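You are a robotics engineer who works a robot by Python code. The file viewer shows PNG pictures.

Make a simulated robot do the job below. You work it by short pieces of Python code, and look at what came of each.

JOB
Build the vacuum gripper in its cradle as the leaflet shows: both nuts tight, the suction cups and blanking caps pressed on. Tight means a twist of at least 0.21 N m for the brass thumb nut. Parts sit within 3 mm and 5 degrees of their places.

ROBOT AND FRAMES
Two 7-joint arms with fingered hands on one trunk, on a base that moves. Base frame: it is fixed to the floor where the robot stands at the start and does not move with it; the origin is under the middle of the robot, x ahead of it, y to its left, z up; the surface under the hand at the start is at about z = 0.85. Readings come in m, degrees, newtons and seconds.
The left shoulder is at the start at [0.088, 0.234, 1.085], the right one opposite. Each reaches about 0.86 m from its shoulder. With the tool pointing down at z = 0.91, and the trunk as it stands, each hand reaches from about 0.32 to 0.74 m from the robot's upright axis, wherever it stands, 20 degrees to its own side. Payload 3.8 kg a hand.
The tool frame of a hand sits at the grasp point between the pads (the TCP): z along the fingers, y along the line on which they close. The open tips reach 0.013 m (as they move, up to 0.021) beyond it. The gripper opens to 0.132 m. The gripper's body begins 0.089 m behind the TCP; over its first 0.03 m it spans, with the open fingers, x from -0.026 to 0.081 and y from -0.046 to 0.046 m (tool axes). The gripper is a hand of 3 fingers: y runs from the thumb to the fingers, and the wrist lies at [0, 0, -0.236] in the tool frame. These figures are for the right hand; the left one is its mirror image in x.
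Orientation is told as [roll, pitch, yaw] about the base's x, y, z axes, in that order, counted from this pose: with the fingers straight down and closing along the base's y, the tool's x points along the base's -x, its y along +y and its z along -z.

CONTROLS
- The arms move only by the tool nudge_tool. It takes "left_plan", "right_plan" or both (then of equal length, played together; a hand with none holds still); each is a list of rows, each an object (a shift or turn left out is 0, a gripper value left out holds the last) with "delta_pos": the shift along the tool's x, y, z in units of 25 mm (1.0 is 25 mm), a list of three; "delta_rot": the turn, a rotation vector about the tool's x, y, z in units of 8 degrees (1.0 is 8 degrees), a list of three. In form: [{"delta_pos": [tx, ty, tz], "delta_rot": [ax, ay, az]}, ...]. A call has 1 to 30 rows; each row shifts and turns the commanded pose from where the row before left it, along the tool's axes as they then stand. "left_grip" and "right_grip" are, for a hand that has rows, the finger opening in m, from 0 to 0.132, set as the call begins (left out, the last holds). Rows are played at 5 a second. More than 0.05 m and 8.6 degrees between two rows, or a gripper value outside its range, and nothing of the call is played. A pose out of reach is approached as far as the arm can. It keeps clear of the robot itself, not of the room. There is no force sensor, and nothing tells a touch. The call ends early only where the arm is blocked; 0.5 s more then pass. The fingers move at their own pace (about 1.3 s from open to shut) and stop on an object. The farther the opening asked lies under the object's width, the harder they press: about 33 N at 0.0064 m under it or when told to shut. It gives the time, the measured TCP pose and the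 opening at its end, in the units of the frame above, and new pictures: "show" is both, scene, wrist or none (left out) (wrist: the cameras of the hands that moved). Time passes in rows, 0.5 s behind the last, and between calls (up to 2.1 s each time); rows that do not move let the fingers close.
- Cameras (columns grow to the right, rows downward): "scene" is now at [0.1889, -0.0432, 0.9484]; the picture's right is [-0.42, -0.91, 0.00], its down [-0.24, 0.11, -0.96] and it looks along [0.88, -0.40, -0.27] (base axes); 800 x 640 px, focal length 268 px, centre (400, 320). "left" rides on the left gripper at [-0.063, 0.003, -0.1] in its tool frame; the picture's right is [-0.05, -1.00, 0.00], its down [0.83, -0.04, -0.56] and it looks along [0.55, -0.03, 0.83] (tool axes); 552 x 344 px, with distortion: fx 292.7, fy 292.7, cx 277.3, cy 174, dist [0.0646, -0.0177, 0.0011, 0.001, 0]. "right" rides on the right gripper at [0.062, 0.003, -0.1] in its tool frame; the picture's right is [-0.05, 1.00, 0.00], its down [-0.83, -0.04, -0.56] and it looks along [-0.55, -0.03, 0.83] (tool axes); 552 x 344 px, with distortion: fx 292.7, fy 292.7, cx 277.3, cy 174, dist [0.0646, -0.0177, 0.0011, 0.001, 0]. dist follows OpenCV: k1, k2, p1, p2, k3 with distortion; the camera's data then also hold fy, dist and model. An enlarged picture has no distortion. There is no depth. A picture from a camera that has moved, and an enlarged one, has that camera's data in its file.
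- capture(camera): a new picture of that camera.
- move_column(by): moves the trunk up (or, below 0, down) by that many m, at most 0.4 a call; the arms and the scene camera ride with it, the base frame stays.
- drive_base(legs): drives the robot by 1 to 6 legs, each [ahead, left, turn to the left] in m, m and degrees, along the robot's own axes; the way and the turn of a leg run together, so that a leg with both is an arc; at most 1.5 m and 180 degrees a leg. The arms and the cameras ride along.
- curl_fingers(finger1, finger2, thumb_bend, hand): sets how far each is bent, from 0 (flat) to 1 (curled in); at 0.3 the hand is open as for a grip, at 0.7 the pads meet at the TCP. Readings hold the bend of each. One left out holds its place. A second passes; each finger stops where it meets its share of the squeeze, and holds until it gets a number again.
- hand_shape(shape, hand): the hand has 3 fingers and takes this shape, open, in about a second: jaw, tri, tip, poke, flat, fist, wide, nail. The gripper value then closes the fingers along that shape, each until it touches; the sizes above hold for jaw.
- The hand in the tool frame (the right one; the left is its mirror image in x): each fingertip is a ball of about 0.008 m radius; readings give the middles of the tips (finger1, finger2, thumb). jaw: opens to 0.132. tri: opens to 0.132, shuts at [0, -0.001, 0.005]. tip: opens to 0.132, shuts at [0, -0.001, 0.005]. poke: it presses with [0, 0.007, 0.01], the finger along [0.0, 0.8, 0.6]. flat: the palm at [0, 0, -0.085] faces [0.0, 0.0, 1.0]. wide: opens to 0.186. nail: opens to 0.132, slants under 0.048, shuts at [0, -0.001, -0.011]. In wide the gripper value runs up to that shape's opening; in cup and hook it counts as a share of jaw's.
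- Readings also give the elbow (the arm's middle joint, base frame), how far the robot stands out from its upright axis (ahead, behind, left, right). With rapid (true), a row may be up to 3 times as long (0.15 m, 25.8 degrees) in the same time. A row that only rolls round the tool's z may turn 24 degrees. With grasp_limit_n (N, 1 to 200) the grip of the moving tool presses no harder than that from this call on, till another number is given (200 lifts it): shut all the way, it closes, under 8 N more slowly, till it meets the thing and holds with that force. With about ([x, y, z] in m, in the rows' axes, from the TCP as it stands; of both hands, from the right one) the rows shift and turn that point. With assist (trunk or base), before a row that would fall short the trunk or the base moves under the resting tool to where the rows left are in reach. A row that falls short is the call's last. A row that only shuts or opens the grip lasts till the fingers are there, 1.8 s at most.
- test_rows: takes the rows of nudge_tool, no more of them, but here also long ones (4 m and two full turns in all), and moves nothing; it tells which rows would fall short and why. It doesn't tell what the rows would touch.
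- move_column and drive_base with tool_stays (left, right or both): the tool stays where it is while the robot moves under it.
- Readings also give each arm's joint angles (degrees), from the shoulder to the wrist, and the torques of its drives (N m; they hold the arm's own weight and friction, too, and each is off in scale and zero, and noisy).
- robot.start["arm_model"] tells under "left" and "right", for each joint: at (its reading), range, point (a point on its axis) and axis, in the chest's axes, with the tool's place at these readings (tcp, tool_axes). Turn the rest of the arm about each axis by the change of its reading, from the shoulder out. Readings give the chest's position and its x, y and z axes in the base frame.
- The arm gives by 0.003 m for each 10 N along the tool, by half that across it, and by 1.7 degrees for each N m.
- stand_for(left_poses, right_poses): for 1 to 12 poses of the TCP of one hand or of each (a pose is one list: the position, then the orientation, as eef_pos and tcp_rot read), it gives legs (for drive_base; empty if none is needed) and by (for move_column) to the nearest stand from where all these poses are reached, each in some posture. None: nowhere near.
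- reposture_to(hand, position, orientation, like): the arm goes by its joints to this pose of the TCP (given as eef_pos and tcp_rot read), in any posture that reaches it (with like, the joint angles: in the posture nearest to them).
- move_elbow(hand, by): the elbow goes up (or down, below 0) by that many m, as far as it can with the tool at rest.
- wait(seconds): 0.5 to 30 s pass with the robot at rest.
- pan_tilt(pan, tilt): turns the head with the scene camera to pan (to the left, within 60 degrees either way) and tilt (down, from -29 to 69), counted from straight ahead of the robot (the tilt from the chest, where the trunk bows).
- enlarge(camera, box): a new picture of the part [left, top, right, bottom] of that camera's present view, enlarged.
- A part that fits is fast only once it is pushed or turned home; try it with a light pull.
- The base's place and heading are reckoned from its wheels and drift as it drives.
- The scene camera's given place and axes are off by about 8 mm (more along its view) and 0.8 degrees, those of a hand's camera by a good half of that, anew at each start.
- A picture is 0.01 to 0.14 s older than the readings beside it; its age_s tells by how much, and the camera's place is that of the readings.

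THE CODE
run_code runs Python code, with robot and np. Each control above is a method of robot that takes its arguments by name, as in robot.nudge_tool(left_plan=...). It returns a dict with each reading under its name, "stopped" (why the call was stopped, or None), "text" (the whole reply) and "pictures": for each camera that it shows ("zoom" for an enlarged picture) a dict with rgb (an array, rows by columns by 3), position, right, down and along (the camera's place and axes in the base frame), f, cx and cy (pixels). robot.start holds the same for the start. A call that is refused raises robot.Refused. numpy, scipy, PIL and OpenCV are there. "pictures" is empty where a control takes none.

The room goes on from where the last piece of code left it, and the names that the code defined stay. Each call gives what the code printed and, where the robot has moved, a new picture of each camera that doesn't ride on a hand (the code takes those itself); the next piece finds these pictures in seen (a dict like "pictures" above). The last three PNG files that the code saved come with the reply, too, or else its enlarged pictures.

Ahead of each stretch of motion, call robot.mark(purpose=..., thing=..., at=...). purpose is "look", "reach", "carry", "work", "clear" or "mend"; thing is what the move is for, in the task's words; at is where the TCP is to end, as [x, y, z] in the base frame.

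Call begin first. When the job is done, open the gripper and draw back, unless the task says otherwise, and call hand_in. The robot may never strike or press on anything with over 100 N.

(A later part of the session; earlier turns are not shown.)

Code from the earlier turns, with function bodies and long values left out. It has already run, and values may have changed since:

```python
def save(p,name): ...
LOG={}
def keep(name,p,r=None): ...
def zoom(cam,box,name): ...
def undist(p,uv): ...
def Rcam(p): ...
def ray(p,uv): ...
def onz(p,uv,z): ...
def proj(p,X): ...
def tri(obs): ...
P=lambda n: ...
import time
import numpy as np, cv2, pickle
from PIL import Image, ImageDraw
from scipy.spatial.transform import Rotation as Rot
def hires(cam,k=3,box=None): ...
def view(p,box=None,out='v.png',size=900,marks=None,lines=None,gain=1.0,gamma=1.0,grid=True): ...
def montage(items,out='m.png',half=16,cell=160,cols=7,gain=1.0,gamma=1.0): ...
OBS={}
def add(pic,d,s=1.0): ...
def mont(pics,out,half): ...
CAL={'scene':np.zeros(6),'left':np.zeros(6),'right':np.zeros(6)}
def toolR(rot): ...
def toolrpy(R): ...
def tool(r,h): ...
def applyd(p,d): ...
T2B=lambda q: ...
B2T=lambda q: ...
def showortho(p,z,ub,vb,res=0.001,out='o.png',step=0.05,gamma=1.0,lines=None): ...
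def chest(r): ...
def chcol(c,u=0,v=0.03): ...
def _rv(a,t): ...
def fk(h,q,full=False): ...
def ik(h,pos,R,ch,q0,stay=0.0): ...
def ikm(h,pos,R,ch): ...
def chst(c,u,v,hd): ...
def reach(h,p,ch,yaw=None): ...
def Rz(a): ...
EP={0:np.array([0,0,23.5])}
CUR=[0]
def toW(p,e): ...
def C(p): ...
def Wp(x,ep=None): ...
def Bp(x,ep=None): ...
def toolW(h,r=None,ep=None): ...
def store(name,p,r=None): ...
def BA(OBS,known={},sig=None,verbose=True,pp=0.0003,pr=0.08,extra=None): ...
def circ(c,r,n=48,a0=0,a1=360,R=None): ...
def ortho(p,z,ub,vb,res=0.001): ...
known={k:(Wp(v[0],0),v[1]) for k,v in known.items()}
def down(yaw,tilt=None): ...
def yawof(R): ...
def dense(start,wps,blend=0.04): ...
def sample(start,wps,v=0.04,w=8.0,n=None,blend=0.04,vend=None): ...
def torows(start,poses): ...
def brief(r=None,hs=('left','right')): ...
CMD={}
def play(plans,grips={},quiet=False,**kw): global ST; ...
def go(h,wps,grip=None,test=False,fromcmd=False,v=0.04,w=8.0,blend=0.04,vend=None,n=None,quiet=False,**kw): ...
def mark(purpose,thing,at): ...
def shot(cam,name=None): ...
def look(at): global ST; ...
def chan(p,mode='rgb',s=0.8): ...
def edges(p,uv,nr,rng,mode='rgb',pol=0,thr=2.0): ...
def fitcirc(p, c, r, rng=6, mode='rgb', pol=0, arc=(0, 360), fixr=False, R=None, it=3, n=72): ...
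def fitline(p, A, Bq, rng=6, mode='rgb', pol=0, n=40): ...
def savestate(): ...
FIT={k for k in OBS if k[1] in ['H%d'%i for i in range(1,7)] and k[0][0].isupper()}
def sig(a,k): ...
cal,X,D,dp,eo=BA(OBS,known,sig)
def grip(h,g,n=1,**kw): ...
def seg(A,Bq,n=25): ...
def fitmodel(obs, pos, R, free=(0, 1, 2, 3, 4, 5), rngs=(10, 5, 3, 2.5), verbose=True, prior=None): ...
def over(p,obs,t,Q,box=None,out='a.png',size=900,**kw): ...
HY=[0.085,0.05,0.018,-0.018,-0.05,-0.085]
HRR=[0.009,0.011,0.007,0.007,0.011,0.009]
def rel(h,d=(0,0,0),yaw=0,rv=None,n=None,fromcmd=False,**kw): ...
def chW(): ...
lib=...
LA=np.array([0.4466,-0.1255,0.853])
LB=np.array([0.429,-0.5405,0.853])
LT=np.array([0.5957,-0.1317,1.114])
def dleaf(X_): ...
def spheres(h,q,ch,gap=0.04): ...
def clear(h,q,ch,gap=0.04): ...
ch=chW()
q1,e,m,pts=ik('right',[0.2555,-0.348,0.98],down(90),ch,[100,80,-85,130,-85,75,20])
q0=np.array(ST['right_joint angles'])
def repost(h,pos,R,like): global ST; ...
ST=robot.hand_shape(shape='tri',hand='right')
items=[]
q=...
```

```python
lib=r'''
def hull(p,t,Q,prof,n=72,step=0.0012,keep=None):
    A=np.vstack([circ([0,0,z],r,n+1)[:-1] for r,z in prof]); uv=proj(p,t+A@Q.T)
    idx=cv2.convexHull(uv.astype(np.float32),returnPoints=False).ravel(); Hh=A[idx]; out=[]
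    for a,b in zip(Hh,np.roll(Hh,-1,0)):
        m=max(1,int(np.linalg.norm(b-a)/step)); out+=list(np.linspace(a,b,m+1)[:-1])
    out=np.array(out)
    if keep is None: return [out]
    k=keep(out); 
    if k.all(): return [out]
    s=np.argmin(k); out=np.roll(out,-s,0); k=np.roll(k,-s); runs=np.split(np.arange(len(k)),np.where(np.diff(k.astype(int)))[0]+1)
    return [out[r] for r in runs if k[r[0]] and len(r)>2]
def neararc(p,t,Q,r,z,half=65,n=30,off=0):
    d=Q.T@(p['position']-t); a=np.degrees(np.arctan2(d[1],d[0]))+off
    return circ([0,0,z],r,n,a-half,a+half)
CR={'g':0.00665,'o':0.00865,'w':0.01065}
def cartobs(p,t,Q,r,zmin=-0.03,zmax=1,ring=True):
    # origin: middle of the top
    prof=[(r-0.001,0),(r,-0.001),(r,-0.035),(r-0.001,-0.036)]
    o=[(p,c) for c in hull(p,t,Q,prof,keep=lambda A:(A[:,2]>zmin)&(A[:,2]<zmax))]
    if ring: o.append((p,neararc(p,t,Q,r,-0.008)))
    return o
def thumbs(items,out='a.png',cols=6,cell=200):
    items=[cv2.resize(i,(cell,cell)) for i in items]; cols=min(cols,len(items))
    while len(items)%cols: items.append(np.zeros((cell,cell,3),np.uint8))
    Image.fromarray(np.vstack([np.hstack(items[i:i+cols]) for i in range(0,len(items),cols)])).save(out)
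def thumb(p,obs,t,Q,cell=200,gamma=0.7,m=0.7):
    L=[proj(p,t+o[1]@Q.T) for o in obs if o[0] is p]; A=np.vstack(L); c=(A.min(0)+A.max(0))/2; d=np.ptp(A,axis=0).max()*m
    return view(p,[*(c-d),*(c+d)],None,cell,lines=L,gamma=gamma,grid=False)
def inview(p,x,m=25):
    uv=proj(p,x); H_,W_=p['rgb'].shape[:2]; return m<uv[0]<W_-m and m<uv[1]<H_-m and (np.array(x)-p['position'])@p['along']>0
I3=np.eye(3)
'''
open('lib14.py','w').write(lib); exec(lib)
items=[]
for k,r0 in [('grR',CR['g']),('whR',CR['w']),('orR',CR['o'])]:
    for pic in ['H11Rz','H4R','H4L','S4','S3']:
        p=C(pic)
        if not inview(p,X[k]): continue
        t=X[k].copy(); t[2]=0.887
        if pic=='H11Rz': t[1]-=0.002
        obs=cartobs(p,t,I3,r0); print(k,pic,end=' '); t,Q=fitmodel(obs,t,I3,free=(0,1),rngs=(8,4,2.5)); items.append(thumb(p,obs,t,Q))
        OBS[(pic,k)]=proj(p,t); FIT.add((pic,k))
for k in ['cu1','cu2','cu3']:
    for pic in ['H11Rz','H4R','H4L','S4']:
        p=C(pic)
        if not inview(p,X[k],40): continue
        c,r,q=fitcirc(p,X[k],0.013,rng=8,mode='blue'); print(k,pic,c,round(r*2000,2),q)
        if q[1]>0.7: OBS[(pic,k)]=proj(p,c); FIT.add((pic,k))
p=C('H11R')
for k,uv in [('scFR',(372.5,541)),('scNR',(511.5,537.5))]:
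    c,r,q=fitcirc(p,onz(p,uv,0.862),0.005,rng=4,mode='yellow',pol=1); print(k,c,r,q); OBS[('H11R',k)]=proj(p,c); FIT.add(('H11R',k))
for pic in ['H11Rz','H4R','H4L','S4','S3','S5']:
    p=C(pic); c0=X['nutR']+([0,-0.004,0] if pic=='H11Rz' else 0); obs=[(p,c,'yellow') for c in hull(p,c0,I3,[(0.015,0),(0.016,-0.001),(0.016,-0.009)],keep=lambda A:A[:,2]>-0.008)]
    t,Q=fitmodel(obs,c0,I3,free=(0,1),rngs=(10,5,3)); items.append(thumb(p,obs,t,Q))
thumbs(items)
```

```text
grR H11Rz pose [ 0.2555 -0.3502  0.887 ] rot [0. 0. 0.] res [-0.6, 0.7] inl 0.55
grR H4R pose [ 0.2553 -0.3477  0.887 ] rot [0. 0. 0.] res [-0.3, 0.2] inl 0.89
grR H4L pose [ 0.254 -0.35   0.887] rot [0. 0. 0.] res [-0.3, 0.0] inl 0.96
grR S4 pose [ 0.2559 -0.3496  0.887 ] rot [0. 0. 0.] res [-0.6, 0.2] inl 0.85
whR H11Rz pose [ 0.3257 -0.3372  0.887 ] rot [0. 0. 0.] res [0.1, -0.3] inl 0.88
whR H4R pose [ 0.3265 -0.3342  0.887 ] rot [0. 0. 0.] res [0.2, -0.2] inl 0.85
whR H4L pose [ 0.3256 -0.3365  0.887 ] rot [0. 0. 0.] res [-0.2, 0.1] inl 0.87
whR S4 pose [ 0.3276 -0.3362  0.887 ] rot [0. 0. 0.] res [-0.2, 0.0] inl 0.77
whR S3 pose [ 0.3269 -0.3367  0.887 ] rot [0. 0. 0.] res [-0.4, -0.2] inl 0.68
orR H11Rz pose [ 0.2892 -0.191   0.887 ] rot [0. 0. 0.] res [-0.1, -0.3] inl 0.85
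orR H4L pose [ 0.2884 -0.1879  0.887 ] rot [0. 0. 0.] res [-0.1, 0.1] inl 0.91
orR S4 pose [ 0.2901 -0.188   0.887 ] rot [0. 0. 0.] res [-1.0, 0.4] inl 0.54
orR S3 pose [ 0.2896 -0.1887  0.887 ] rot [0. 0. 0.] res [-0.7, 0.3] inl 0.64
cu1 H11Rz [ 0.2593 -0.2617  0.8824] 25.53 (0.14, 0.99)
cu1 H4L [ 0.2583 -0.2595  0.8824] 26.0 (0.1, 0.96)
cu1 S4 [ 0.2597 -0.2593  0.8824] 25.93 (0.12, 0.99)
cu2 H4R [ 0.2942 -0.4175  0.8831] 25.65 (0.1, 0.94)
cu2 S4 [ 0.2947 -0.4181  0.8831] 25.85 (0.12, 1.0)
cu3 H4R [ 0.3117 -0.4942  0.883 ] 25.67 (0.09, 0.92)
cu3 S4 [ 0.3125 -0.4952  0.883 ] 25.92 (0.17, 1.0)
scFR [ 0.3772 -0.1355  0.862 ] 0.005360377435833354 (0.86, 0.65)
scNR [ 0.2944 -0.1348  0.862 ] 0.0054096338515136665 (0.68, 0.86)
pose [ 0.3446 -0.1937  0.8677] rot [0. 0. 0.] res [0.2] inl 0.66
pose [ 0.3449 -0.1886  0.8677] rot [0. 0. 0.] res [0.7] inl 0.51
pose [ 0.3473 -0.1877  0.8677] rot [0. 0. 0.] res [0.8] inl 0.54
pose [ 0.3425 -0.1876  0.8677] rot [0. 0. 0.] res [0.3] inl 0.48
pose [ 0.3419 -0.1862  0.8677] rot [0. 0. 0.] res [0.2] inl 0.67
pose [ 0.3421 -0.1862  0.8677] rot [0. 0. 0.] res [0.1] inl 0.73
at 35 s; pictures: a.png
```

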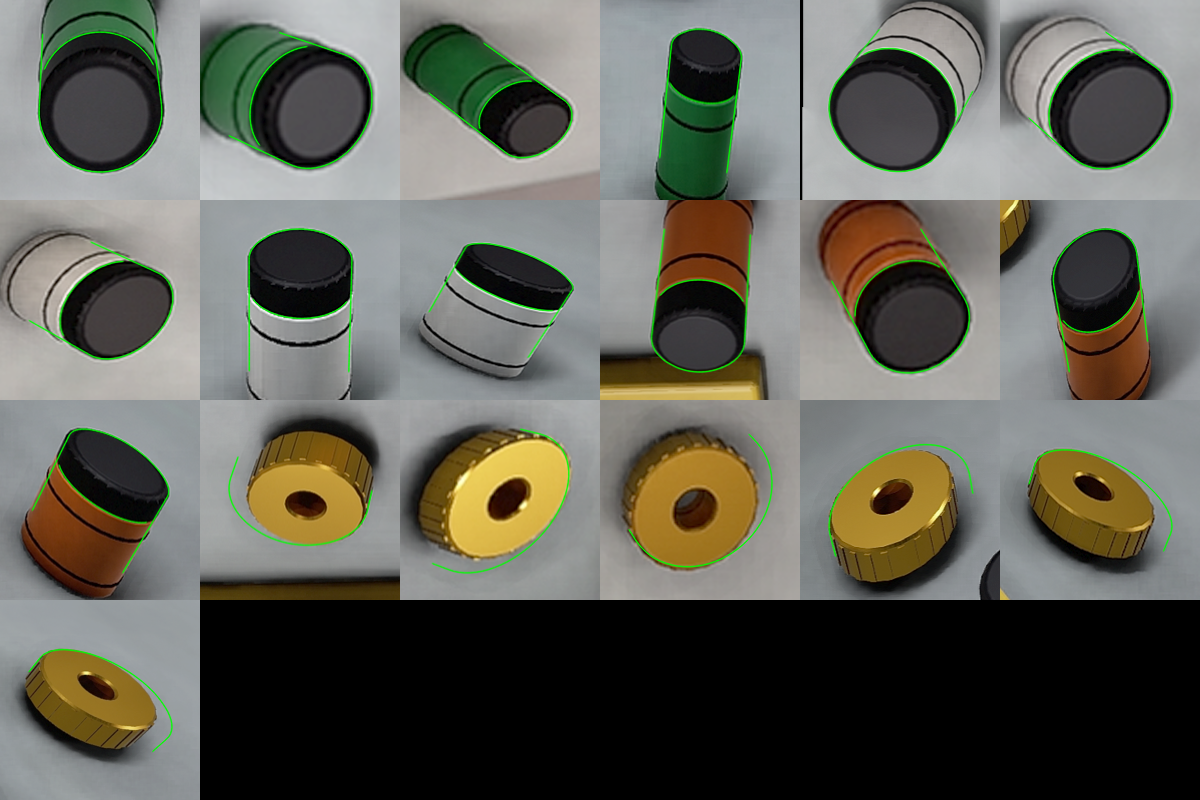

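```python
items=[]
NUTP=[(0.013,0),(0.014,-0.001),(0.014,-0.009),(0.013,-0.010)]
for pic in ['H11Rz','H4R','H4L','S4','S3','S5']:
    p=C(pic); c0=X['nutR']+([0,-0.005,0] if pic=='H11Rz' else 0); obs=[(p,c,'yellow') for c in hull(p,c0,I3,NUTP,keep=lambda A:A[:,2]>-0.007)]
    t,Q=fitmodel(obs,c0,I3,free=(0,1),rngs=(10,5,3)); items.append(thumb(p,obs,t,Q)); OBS[(pic,'nutR')]=proj(p,t); FIT.add((pic,'nutR'))
store('S12',hires('scene',4,[110,290,590,450])); store('H12L',hires('left',3))
BODY=np.array([0.3377,0.0314,0.901])
for pic in ['S12','H12L']:
    p=C(pic)
    for i in range(6):
        c0=BODY+[0,HY[i],0]
        if not inview(p,c0): continue
        c,r,q=fitcirc(p,c0,HRR[i],rng=8,pol=1); print(pic,i+1,c,round(r*2000,2),q)
        if q[1]>0.8: OBS[(pic,'K%d'%(i+1))]=proj(p,c); FIT.add((pic,'K%d'%(i+1)))
thumbs(items); view(P('H12L'),out='b.png',size=1104);
```

```text
pose [ 0.343  -0.1919  0.8677] rot [0. 0. 0.] res [0.1] inl 0.77
pose [ 0.3442 -0.1864  0.8677] rot [0. 0. 0.] res [0.2] inl 0.8
pose [ 0.345  -0.1865  0.8677] rot [0. 0. 0.] res [0.3] inl 0.72
pose [ 0.3445 -0.1864  0.8677] rot [0. 0. 0.] res [-0.0] inl 0.65
pose [ 0.3442 -0.186   0.8677] rot [0. 0. 0.] res [0.1] inl 0.94
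pose [ 0.3443 -0.1861  0.8677] rot [0. 0. 0.] res [-0.0] inl 0.78
S12 1 [0.3377 0.1162 0.901 ] 18.3 (0.14, 1.0)
S12 2 [0.3377 0.0812 0.901 ] 22.26 (0.19, 1.0)
S12 3 [0.3377 0.0492 0.901 ] 14.31 (0.13, 1.0)
S12 4 [0.3376 0.0133 0.901 ] 14.32 (0.13, 1.0)
S12 5 [ 0.3375 -0.0187  0.901 ] 22.24 (0.2, 1.0)
S12 6 [ 0.3375 -0.0536  0.901 ] 18.29 (0.18, 1.0)
H12L 1 [0.3386 0.1176 0.901 ] 18.05 (0.12, 0.89)
H12L 2 [0.3385 0.0829 0.901 ] 22.1 (0.12, 1.0)
H12L 3 [0.3385 0.0511 0.901 ] 14.13 (0.11, 1.0)
H12L 4 [0.3384 0.0153 0.901 ] 14.1 (0.11, 1.0)
H12L 5 [ 0.3383 -0.0165  0.901 ] 22.04 (0.1, 1.0)
H12L 6 [ 0.3383 -0.0513  0.901 ] 18.01 (0.13, 1.0)
at 35 s; pictures: a.png, b.png
```

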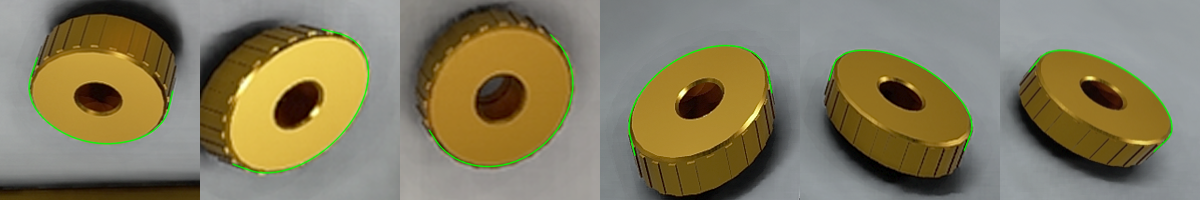

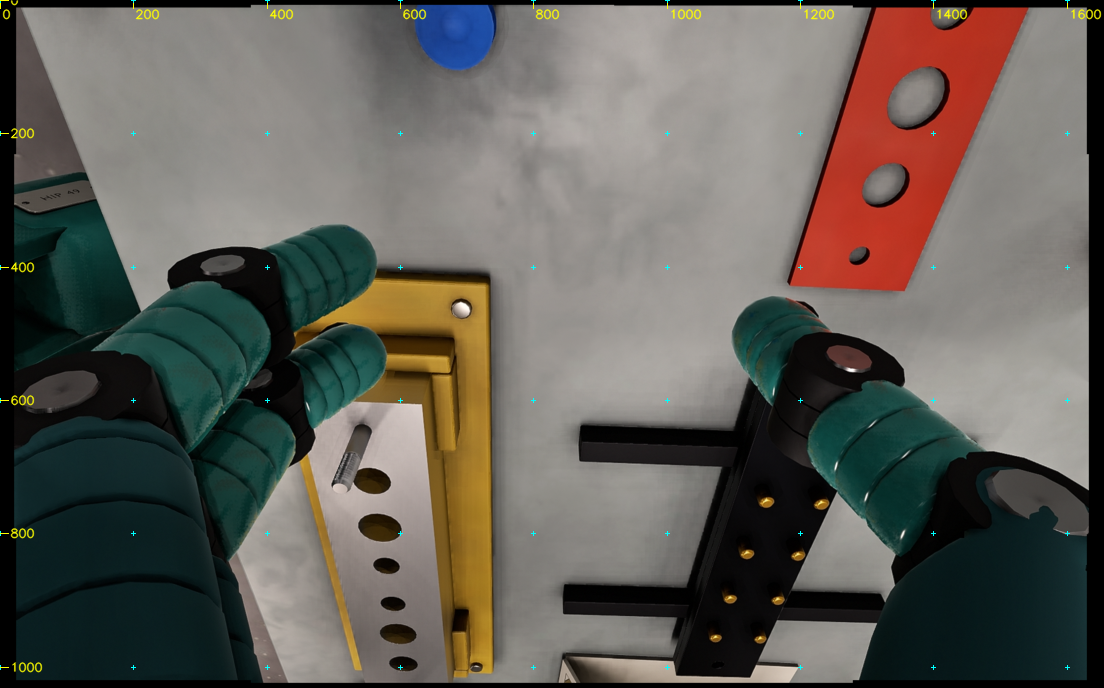

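```python
p=C('H12L')
for k,uv in [('scFL',(461,308.5)),('scFR',(476,667))]:
    c,r,q=fitcirc(p,onz(p,np.array(uv)*1.5,0.862),0.005,rng=4,mode='yellow',pol=1); print(k,c,r,q); OBS[('H12L',k)]=proj(p,c); FIT.add(('H12L',k))
add('H12L',dict(bN1=(765.5,502.5),bN2=(746.5,554),bN3=(730,599),bN4=(715,638),bF2=(798,556),bF3=(778,601),bF4=(760,639)),1.5)
def extra(X):
    r=[]
    for pre in 'HK':
        for i in range(1,6):
            a,b=pre+'1',pre+str(i+1)
            if a in X and b in X: r+= [(np.linalg.norm(X[a]-X[b])-(HY[0]-HY[i]))/1e-4,(X[a][2]-X[b][2])/1e-4]
    for g in (['grR','whR','orR','orL','whL','grB'],['cu1','cu2','cu3','cu4','cuL','cu5'],['scFL','scFR','scNL','scNR'],['bN1','bN2','bN3','bN4','bF2','bF3','bF4']):
        z=np.array([X[k][2] for k in g if k in X]); r+=list((z-z.mean())/2e-4)
    return np.array(r)
def sig(a,k):
    if (a,k) in FIT: return (0.5 if k[0] in 'HK' or k[:2]=='cu' else 1.0)*max(1,P(a)['f']/1100)
    return (2.0 if a[0].isupper() else 1.0)*(2 if k[:2] in('t3','t0','l0','lf','cr','rL','rR') else 1)
t0=time.time()
cal,X,D,dp,eo=BA(OBS,known,sig,extra=extra); print(time.time()-t0)
for k,v in D.items():
    if np.linalg.norm(v)>1.5*sig(*k): print(k,v)
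CAL.update(cal); EP.update(eo)
for k,v in dp.items(): print(k,(v[:3]*1e3).round(2),np.degrees(v[3:]).round(2))
for k in ['scFL','scFR','K1','K3','K4','K6','H3','grR','whR','orR','nutR','cu1','cu2','cu3','cu4','orL','whL']: print(k,X[k])
savestate()
```

```text
scFL [0.3798 0.1942 0.862 ] 0.0053007292668098465 (0.57, 0.79)
scFR [ 0.379  -0.1282  0.862 ] 0.0062287912104093054 (0.59, 0.72)
cost 104.72488306098148 dof 362 {1: array([-0.0001,  0.0002, 23.6623])}
scene mm [ 8.19  3.85 16.75] +- [0.35 0.61 0.3 ] deg [-0.87  0.75  0.54] +- [0.08 0.07 0.05]
left mm [-0.76 -1.16 -0.75] +- [0.55 0.55 0.52] deg [-0.12  0.09 -0.18] +- [0.08 0.08 0.07]
right mm [ -2.32   0.24 -13.03] +- [0.71 0.88 0.68] deg [ 0.16 -0.12 -0.63] +- [0.13 0.11 0.08]
12.541304111480713
('s0', 'l0c') [-1.911 -3.119]
('s1', 'whR') [-1.1377 -1.5303]
('s2', 'bN2') [-0.6384 -1.4665]
H11R [ 0.02  0.08 -0.02] [-0.04  0.01 -0.01]
H11Rz [ 0.03  0.12 -0.07] [-0.04 -0.01  0.01]
H12L [-0.19  0.27 -0.06] [-0.07 -0.03  0.02]
H3L [ 0.07 -0.09 -0.01] [0.03 0.06 0.  ]
H3R [ 0.03 -0.22 -0.01] [ 0.11  0.05 -0.05]
H4L [ 0.03 -0.04  0.08] [ 0.01 -0.05 -0.04]
H4R [-0.04  0.09  0.03] [-0.05 -0.02  0.03]
H5L [ 0.32 -0.16  0.07] [0.06 0.1  0.03]
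H6L [-0.11  0.02 -0.06] [-0.04 -0.01 -0.  ]
S12 [-0.02 -0.06  0.03] [0.01 0.01 0.01]
S3 [-0.02 -0.05 -0.01] [ 0.   -0.   -0.02]
S4 [ 0.03 -0.03 -0.07] [-0.01  0.01  0.01]
S5 [-0.   -0.08 -0.1 ] [-0.01  0.01 -0.  ]
h0left [-0.13 -0.01 -0.03] [ 0.01 -0.06 -0.01]
h0right [-0.07 -0.07  0.03] [ 0.03 -0.04 -0.01]
s0 [-0.06  0.09  0.03] [-0.   -0.03  0.04]
s1 [-0.01  0.06  0.15] [-0.   -0.01 -0.03]
s2 [ 0.12  0.09 -0.01] [-0.01  0.02 -0.  ]
scFL [0.3797 0.1935 0.8621]
scFR [ 0.3792 -0.1304  0.862 ]
K1 [0.3383 0.1161 0.9007]
K3 [0.3382 0.0491 0.9007]
K4 [0.3381 0.0131 0.9007]
K6 [ 0.338  -0.0539  0.9007]
H3 [0.6428 0.0492 0.9047]
grR [ 0.2559 -0.3492  0.8878]
whR [ 0.3271 -0.3357  0.8878]
orR [ 0.2897 -0.1881  0.8878]
nutR [ 0.3453 -0.187   0.8669]
cu1 [ 0.2597 -0.2594  0.8828]
cu2 [ 0.2953 -0.4191  0.8828]
cu3 [ 0.3131 -0.4964  0.8828]
cu4 [ 0.7193 -0.0866  0.8828]
orL [0.6735 0.2368 0.8878]
whL [0.7488 0.237  0.8878]
at 35 s; pictures: none, as the robot has not moved
```

```python
go('right',[([0.2559,-0.3492,0.902],down(90))],grip=0.028,v=0.025)
print(ST['right_fingertips'],ST['right_bend'])
store('H13R',hires('right',2)); view(P('H13R'),out='a.png',size=1104);
```

```text
right pos [ 0.2553 -0.3478  0.9018] rpy [-0.  -0.1 89.9] gap 0.0458 q [81.7, 83.6, -82.6, 130.7, -93.4, 72.6, 50.1] elbow [ 0.051 -0.548  1.23 ]
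t 37.1 stopped None ["right joints allow a turn about the tool's z of: [120.0, -220.0]"]
  off target mm [-0.6  1.4 -0.2] rows 6
[[0.0118, 0.0252, 0.0057], [-0.0126, 0.025, 0.0058], [-0.0006, -0.0387, 0.005]] [0.59, 0.59, 0.52]
at 37 s; pictures: scene, a.png
```

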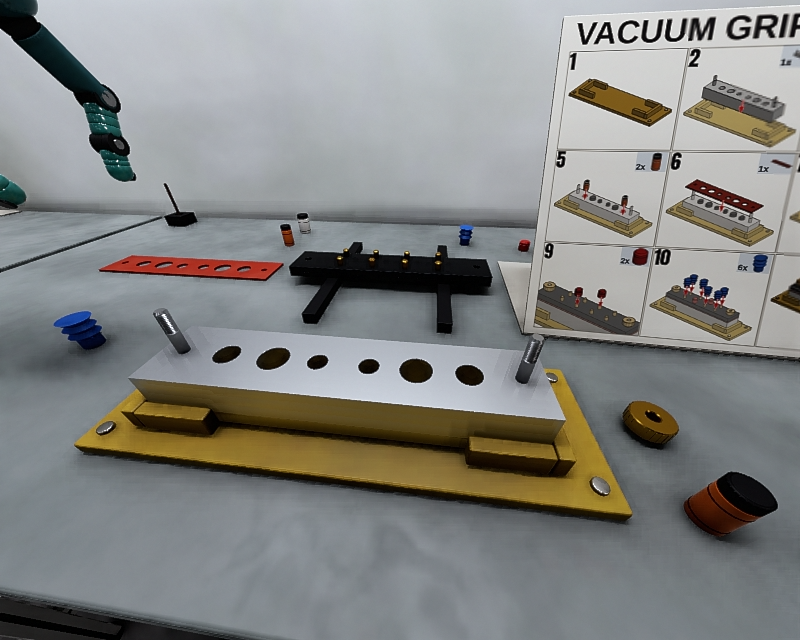

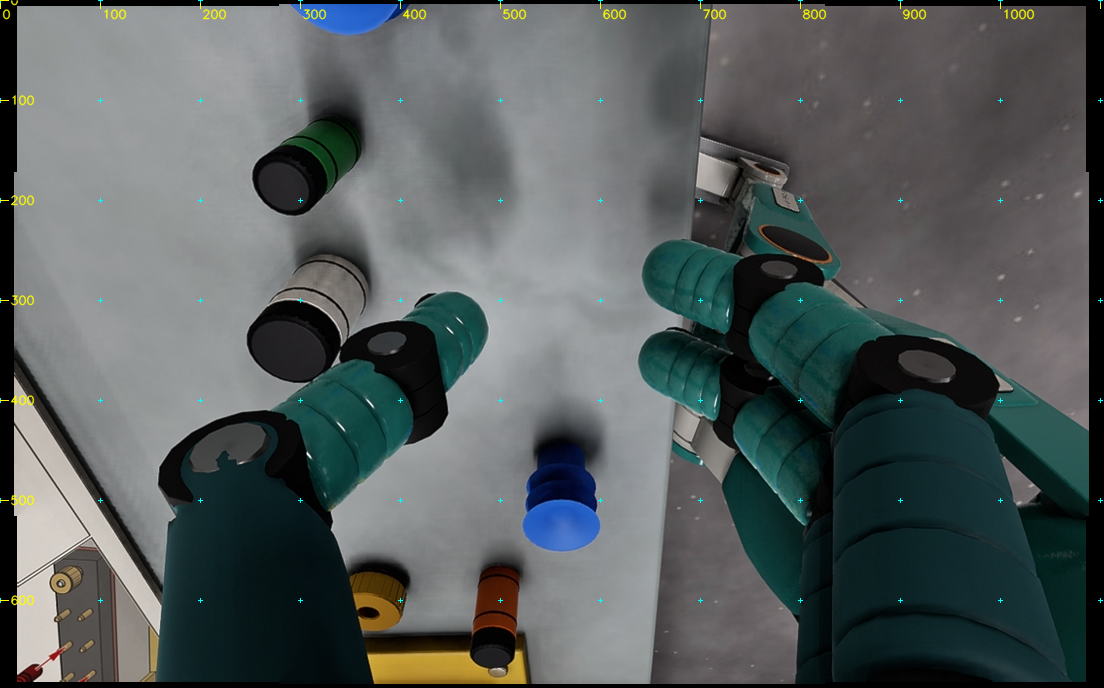

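```python
ST=robot.wait(seconds=0.5); print(ST['right_fingertips'],ST['right_bend'],ST['right_finger_gap']); brief(hs=['right'])
store('H14R',hires('right',2)); p=C('H14R')
items=[]
for k,r0,uv in [('grR',CR['g'],(283,183)),('whR',CR['w'],(291,350)),('orR',CR['o'],(492,655))]:
    t=onz(p,uv,0.8878); obs=cartobs(p,t,I3,r0); print(k,X[k],end=' '); t,Q=fitmodel(obs,t,I3,free=(0,1),rngs=(8,4,2.5)); items.append(thumb(p,obs,t,Q))
print(fitcirc(p,X['cu1'],0.013,rng=8,mode='blue'),X['cu1'])
view(p,out='a.png',size=1104,lines=[proj(p,circ(X['cu2'],0.013)),proj(p,circ(X['grR'],0.0066))]); thumbs(items,'b.png')
```

```text
[[0.0123, 0.0124, 0.0021], [-0.012, 0.0119, 0.0024], [0.0, -0.0133, -0.0002]] [0.69, 0.69, 0.64] 0.022
right pos [ 0.2551 -0.3477  0.9017] rpy [-0.  -0.1 89.9] gap 0.022 q [81.7, 83.6, -82.6, 130.8, -93.3, 72.6, 50.1] elbow [ 0.051 -0.548  1.23 ]
t 37.9 stopped None []
grR [ 0.2559 -0.3492  0.8878] pose [ 0.3158 -0.3789  0.8878] rot [0. 0. 0.] res [-0.8, 0.5] inl 0.59
whR [ 0.3271 -0.3357  0.8878] pose [ 0.3276 -0.3357  0.8878] rot [0. 0. 0.] res [-0.5, 0.3] inl 0.82
orR [ 0.2897 -0.1881  0.8878] pose [ 0.2903 -0.1869  0.8878] rot [0. 0. 0.] res [-0.1, 0.0] inl 0.92
(array([ 0.2597, -0.259 ,  0.8828]), np.float64(0.012997019976650821), (0.12, 1.0)) [ 0.2597 -0.2594  0.8828]
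at 38 s; pictures: scene, a.png, b.png
```

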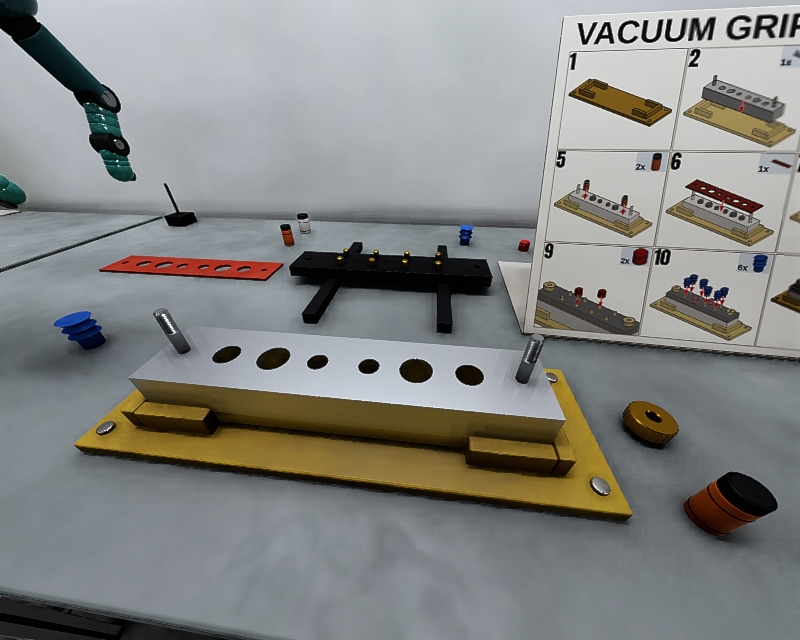

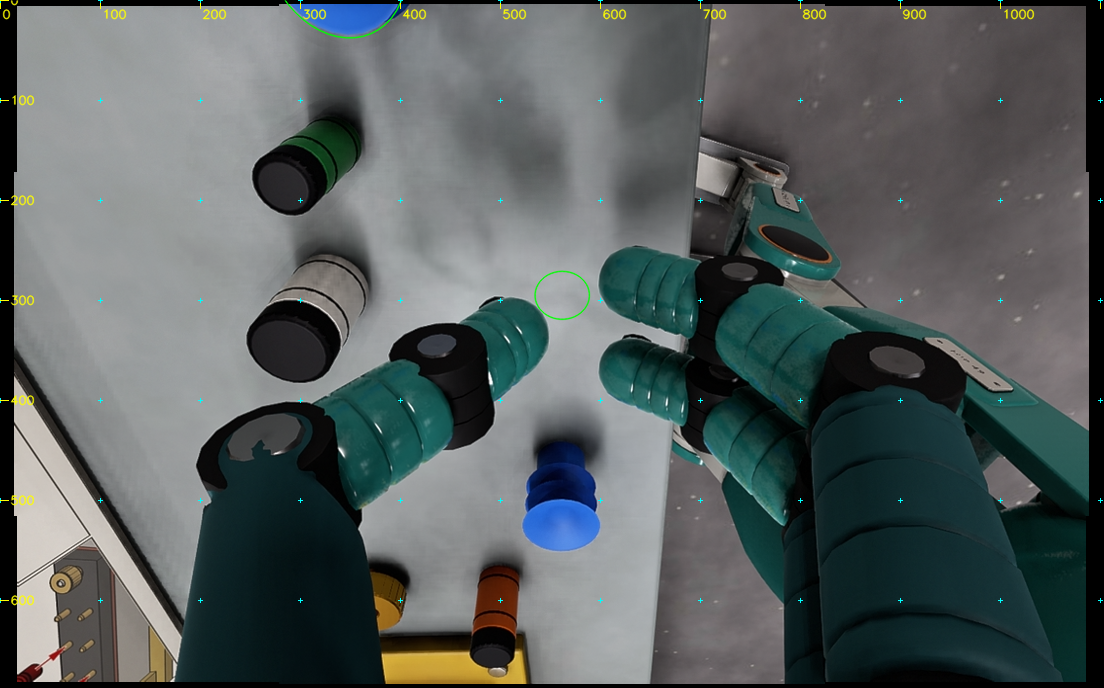

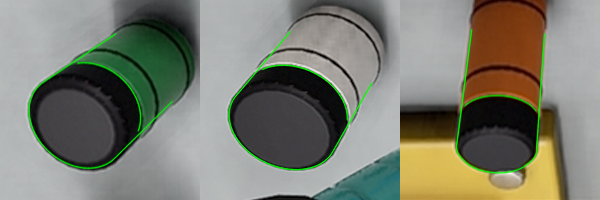

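```python
for k in [k for k in OBS if k[1]=='grR' and False]: pass
gR=np.array([0.3158,-0.3789,0.8878]); Ry=down(70)
tg=gR-Ry@[0,0.0023,0]
mark('reach','green cartridge',[tg[0],tg[1],0.881])
go('right',[([0.27,-0.356,0.918],down(85),0.015),([tg[0],tg[1],0.918],Ry,0.012),([tg[0],tg[1],0.902],Ry)],grip=0.04,v=0.02)
print(ST['right_fingertips'],ST['right_bend'])
store('H15R',hires('right',3,[184,60,368,250])); p=C('H15R')
obs=cartobs(p,gR,I3,CR['g']); t,Q=fitmodel(obs,gR,I3,free=(0,1),rngs=(8,4,2.5)); over(p,obs,t,Q,[0,0,552,570],'a.png',800)
pos,R=toolW('right'); print('in tool',R.T@(t-pos)*1e3)
```

```text
right pos [ 0.318  -0.3809  0.8999] rpy [ 0.2  0.2 70.4] gap 0.0406 q [83.2, 77.9, -83.2, 114.7, -89.6, 73.4, 58.8] elbow [ 0.078 -0.538  1.221]
t 39.9 stopped None ["right joints allow a turn about the tool's z of: [110.0, -230.0]"]
  off target mm [ 0.1 -1.2 -2.1] rows 8
[[0.0124, 0.0275, 0.0059], [-0.0115, 0.0282, 0.0051], [0.0, -0.0293, 0.0041]] [0.58, 0.58, 0.57]
pose [ 0.3149 -0.3791  0.8878] rot [0. 0. 0.] res [-0.9, 0.4] inl 0.58
in tool [-0.7261  3.5431 12.11  ]
at 40 s; pictures: scene, a.png
```

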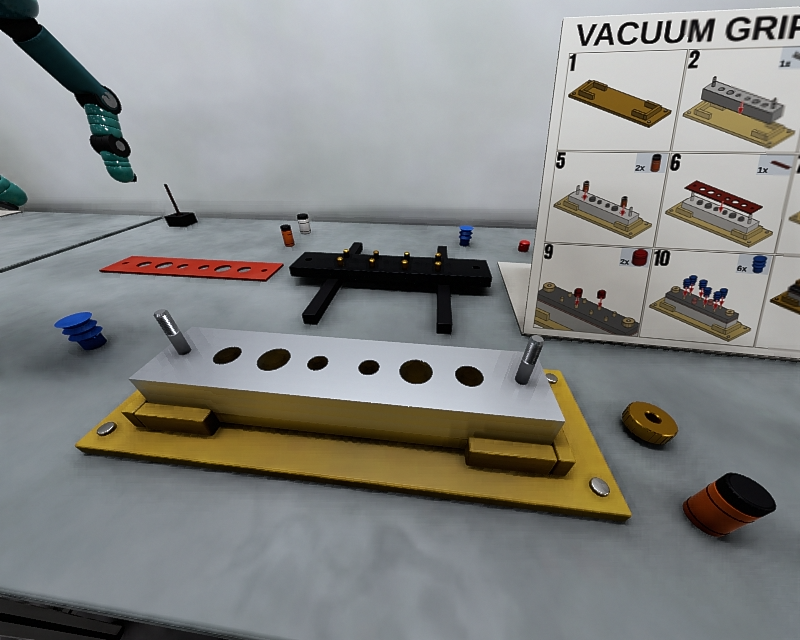

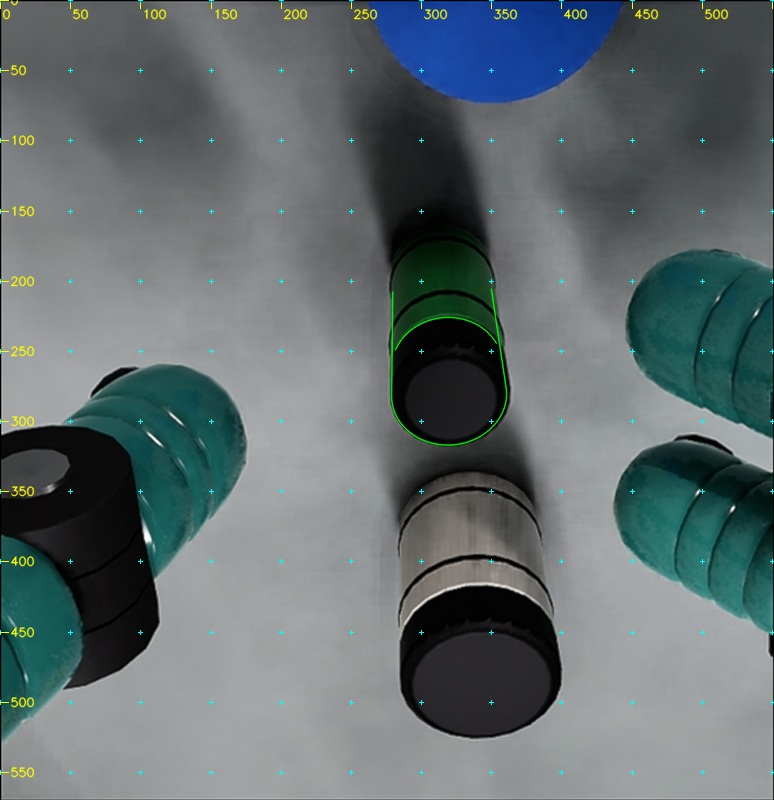

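```python
gR=t.copy(); tg=gR-Ry@[0.0002,0.002,0]
go('right',[([tg[0],tg[1],0.8825],Ry)],n=4)
store('H16R',hires('right',3,[184,100,368,250])); p=C('H16R')
obs=cartobs(p,gR,I3,CR['g']); t,Q=fitmodel(obs,gR,I3,free=(0,1),rngs=(8,4,2.5)); over(p,obs,t,Q,[0,0,552,450],'a.png',700)
pos,R=toolW('right'); print('in tool',R.T@(t-pos)*1e3)
```

```text
right pos [ 0.3165 -0.3789  0.8845] rpy [-0.2  0.  69.9] gap 0.0406 q [81.4, 77.2, -83.8, 114.9, -91.9, 71.5, 60.3] elbow [ 0.079 -0.539  1.215]
t 41.2 stopped None ["right joints allow a turn about the tool's z of: [110.0, -230.0]"]
  off target mm [-0.3  0.6  2. ] rows 4
pose [ 0.3154 -0.3799  0.8878] rot [0. 0. 0.] res [-0.4, -0.0] inl 0.64
in tool [ 1.3214  0.7139 -3.3025]
at 41 s; pictures: scene, a.png
```

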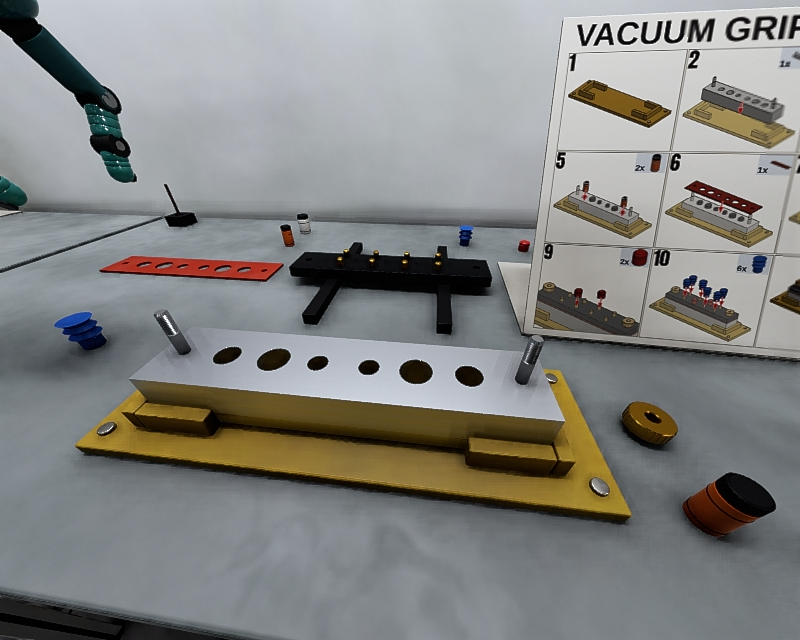

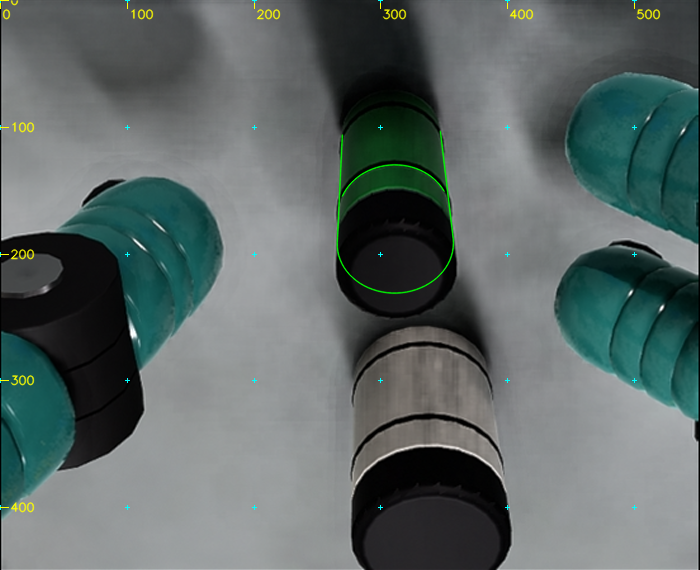

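```python
q=hires('right',3,[184,100,368,250]); store('H17R',q)
print(P('H16R')['position'],q['position'],P('H16R')['along'],q['along'])
for n in ['H11R','H13R','H14R','H15R','H16R','H17R','H5L','H6L','H7L','H8L']:
    h='right' if n[-1]=='R' else 'left'; pos,R=tool(LOG[n]['r'],h); pp=P(n); print(n,(R.T@(pp['position']-pos)*1e3).round(1),np.degrees(Rot.from_matrix(R.T@Rcam(pp)).as_rotvec()).round(2))
p=C('H17R'); obs=cartobs(p,gR,I3,CR['g']); over(p,obs,gR,I3,[0,0,552,450],'a.png',700)
t,Q=fitmodel(obs,onz(p,(311,210),0.8878),I3,free=(0,1),rngs=(6,4,2.5)); over(p,obs,t,Q,[0,0,552,450],'b.png',700);
```

```text
[ 0.0938 -0.517   0.9845] [ 0.0938 -0.517   0.9845] [ 0.4065  0.3785 -0.8315] [ 0.4065  0.3785 -0.8315]
H11R [ 61.6   2.8 -99.1] [-25.99 -27.18  89.94]
H13R [  62.2    3.5 -100.5] [-25.85 -27.34  89.95]
H14R [  62.3    3.5 -100.6] [-25.86 -27.34  89.95]
H15R [  62.9    3.  -100.3] [-25.89 -27.2   89.97]
H16R [  61.3    1.9 -100. ] [-25.92 -27.27  90.02]
H17R [  61.3    1.9 -100. ] [-25.92 -27.27  90.02]
H5L [ -63.6    4.2 -101.5] [-25.92  27.26 -89.99]
H6L [ -63.8    3.4 -100.9] [-25.94  27.11 -90.06]
H7L [-61.8   4.1 -98.9] [-25.99  27.35 -90.07]
H8L [ -62.6    4.1 -101.8] [-25.74  27.26 -90.07]
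pose [ 0.3168 -0.3768  0.8878] rot [0. 0. 0.] res [-0.8, 0.9] inl 0.54
at 41 s; pictures: a.png, b.png
```

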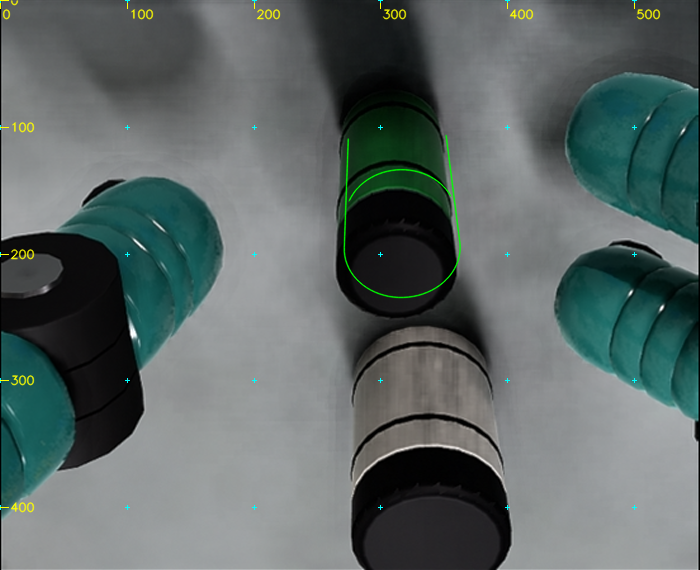

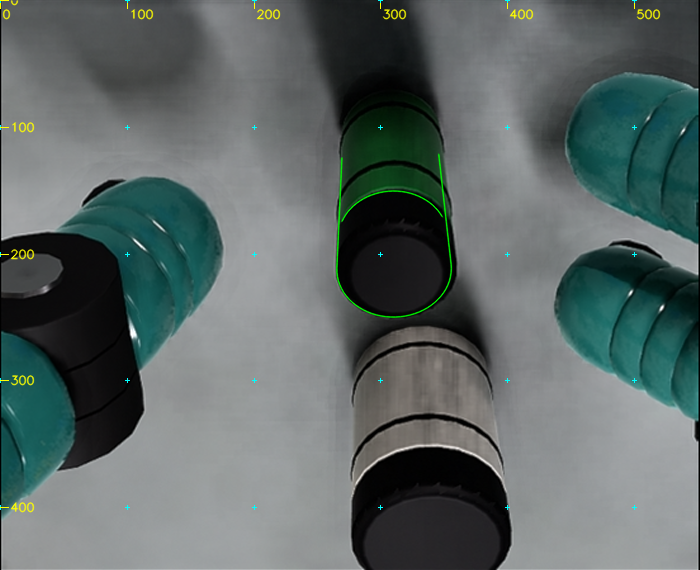

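```python
items=[]
for n,uvw,uvg in [('H13R',(291,350),(283,183)),('H14R',(291,350),(283,183)),('H15R',(342,490),(321,283)),('H17R',(337,425),(311,210))]:
    p=C(n)
    for k,uv,r0 in [('w',uvw,CR['w']),('g',uvg,0.0065)]:
        t=onz(p,uv,0.8878); obs=cartobs(p,t,I3,r0); print(n,k,end=' '); t,Q=fitmodel(obs,t,I3,free=(0,1),rngs=(8,4,2.5)); items.append(thumb(p,obs,t,Q))
    pos,R=toolW('right',LOG[n]['r']); q=LOG[n]['r']['right_joint angles']; cp,cR=chest(LOG[n]['r']); x,Rt=fk('right',q)
    pw=toW(P(n),EP[1]); print('   tcp',pos,'fk',Wp(cR@x+cp),'from cam',pw['position']-R@[0.062,0.003,-0.1],'chest',cp)
thumbs(items,cols=4)
```

```text
H13R w pose [ 0.3277 -0.3357  0.8878] rot [0. 0. 0.] res [-0.4, 0.3] inl 0.77
H13R g pose [ 0.316  -0.379   0.8878] rot [0. 0. 0.] res [-1.2, 0.8] inl 0.45
   tcp [ 0.2553 -0.3478  0.9018] fk [ 0.2557 -0.3489  0.9022] from cam [ 0.2547 -0.348   0.9023] chest [-0.0087  0.0066  1.1776]
H14R w pose [ 0.3276 -0.3357  0.8878] rot [0. 0. 0.] res [-0.5, 0.3] inl 0.82
H14R g pose [ 0.3159 -0.379   0.8878] rot [0. 0. 0.] res [-1.0, 0.8] inl 0.44
   tcp [ 0.2551 -0.3477  0.9017] fk [ 0.2551 -0.3482  0.9021] from cam [ 0.2546 -0.348   0.9023] chest [-0.0086  0.0066  1.1776]
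H15R w pose [ 0.3264 -0.3362  0.8878] rot [0. 0. 0.] res [-0.5, 0.4] inl 0.71
H15R g pose [ 0.3144 -0.3789  0.8878] rot [0. 0. 0.] res [-0.6, 1.1] inl 0.5
   tcp [ 0.318  -0.3809  0.8999] fk [ 0.3186 -0.3818  0.8993] from cam [ 0.3178 -0.3817  0.9002] chest [-0.0091  0.0069  1.1782]
H17R w pose [ 0.3283 -0.3336  0.8878] rot [0. 0. 0.] res [-1.7, 0.0] inl 0.47
H17R g pose [ 0.317  -0.3769  0.8878] rot [0. 0. 0.] res [-0.3, 1.5] inl 0.46
   tcp [ 0.3165 -0.3789  0.8845] fk [ 0.3171 -0.38    0.8829] from cam [ 0.3178 -0.3787  0.8845] chest [-0.0091  0.007   1.1782]
at 41 s; pictures: a.png
```

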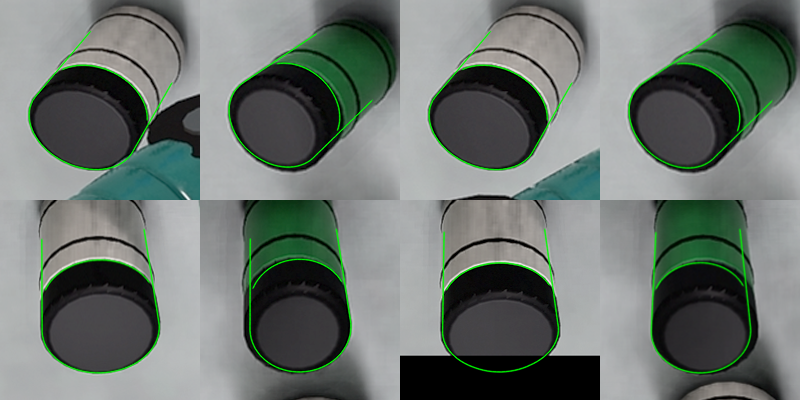

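```python
lib=r'''
def nommount(h):
    L=[(tool(v['r'],h),v['p']) for n,v in LOG.items() if v['p'].get('cam')==h and h+'_eef_pos' in v['r']]
    t=np.mean([R.T@(p['position']-pos) for (pos,R),p in L],0); Rm=Rot.from_matrix([R.T@Rcam(p) for (pos,R),p in L]).mean().as_matrix()
    return t,Rm
def camat(p,pos,R,h=None):
    # the picture p, placed by a tool pose
    h=h or p['cam']; q=dict(p); t,Rm=MOUNT[h]; q['position']=np.array(pos)+R@t; q['right'],q['down'],q['along']=(R@Rm).T; return q
def ballsil(p,c,r,dirv,n=40,cut=0.15):
    d=c-p['position']; L=np.linalg.norm(d); d/=L; a=np.cross(d,[0,1,0.1]); a/=np.linalg.norm(a); b=np.cross(d,a)
    e=np.array([dirv@a,dirv@b]); th=np.arctan2(e[1],e[0]); ang=th+np.linspace(-1,1,n)*np.arccos(cut)
    return c-d*r*r/L+r*np.sqrt(1-(r/L)**2)*(np.outer(np.cos(ang),a)+np.outer(np.sin(ang),b))
'''
open('lib15.py','w').write(lib); exec(lib)
NOM={h:nommount(h) for h in ('left','right')}; print(NOM['left'][0],NOM['right'][0])
MOUNT={h:(NOM[h][0]+NOM[h][1]@CAL[h][:3],NOM[h][1]@Rot.from_rotvec(CAL[h][3:]).as_matrix()) for h in NOM}; print(MOUNT['left'][0],MOUNT['right'][0])
for h,names in [('right',['H11R','H13R','H14R','H3R']),('left',['H5L','H6L','H12L','H3L'])]:
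    obs=[]; items=[]
    for n in names:
        p=camat(P(n),np.zeros(3),I3); tips=np.array(LOG[n]['r'][h+'_fingertips'])
        for i,c in enumerate(tips):
            s=-np.sign(c[1]); ph=np.radians(20+ (0.075-abs(c[1]))*500)
            obs.append((p,ballsil(p,c,0.008,np.array([0,s*np.sin(ph),np.cos(ph)]))))
    t,Q=fitmodel(obs,np.zeros(3),I3,free=(0,1,2),rngs=(10,5,3)); print(h,'camera in tool',MOUNT[h][0]-t)
    thumbs([thumb(o[0],[o],t,Q,m=0.9) for o in obs],h+'.png')
```

```text
[-0.0618  0.004  -0.1009] [ 0.0625  0.0028 -0.1   ]
[-0.0632  0.0048 -0.1008] [ 0.0696  0.0009 -0.111 ]
pose [ 0.0006  0.0013 -0.0008] rot [0. 0. 0.] res [0.7, -0.0, -0.7, 0.1, -2.3, 1.1, 2.4, 2.4, 0.9, 0.1, 0.4, -1.1] inl 0.43
right camera in tool [ 0.0691 -0.0005 -0.1102]
pose [ 0.0007  0.0011 -0.0009] rot [0. 0. 0.] res [1.0, -0.2, -1.9, -2.0, -1.9, 0.2, 0.4, -1.3, 0.1, 0.2, 0.6, -2.6] inl 0.37
left camera in tool [-0.0639  0.0037 -0.0999]
at 41 s; pictures: right.png, left.png
```

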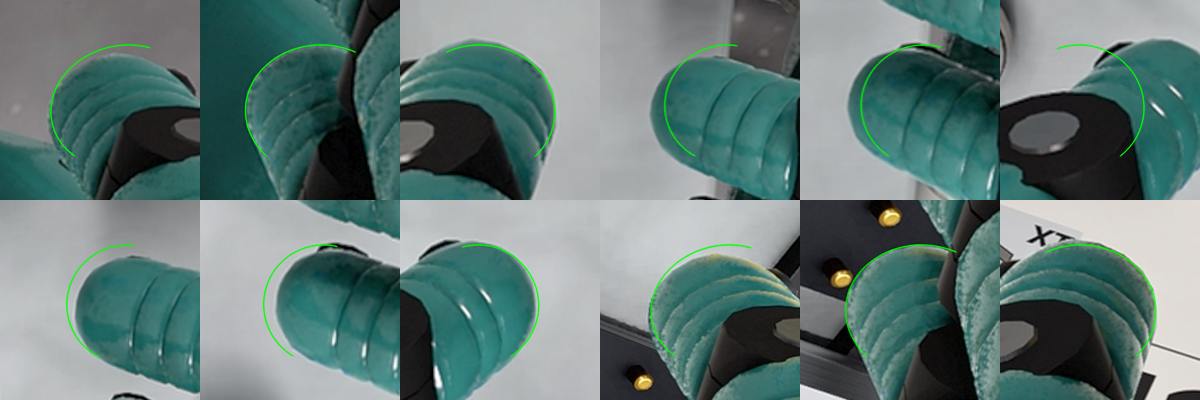

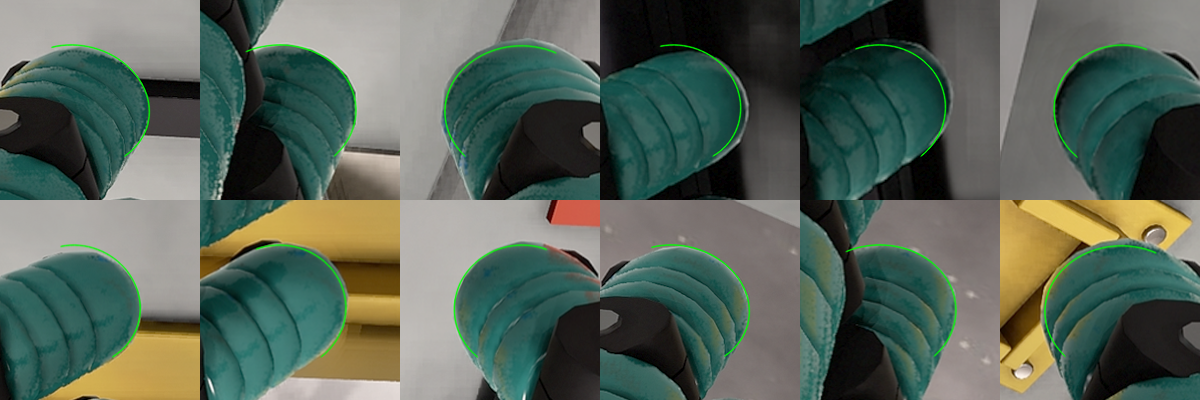

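```python
MOUNT['right']=(np.array([0.0693,0.0002,-0.1106]),MOUNT['right'][1]); MOUNT['left']=(np.array([-0.0635,0.0042,-0.1004]),MOUNT['left'][1])
CMD['right']=(np.array([0.3172,-0.3792,0.8842]),down(69.9))
z=hires('right',6,[245,115,335,250]); store('H18R',z); p=camat(z,*CMD['right'])
for r0 in (0.0066,0.0068,0.007):
    t=np.array([0.3162,-0.3778,0.8878]); obs=cartobs(p,t,I3,r0); t,Q=fitmodel(obs,t,I3,free=(0,1),rngs=(14,8,4,2.5))
    if r0==0.0068: over(p,obs,t,Q,[0,0,540,810],'a.png',900,gamma=0.6); print('in tool',CMD['right'][1].T@(t-CMD['right'][0])*1e3)
```

```text
pose [ 0.3161 -0.3779  0.8878] rot [0. 0. 0.] res [-0.6, 0.8] inl 0.47
pose [ 0.3164 -0.378   0.8878] rot [0. 0. 0.] res [-1.8, -1.0] inl 0.32
in tool [-0.8253  1.1614 -3.6   ]
pose [ 0.3165 -0.3777  0.8878] rot [0. 0. 0.] res [-0.0, -0.1] inl 0.68
at 41 s; pictures: a.png
```

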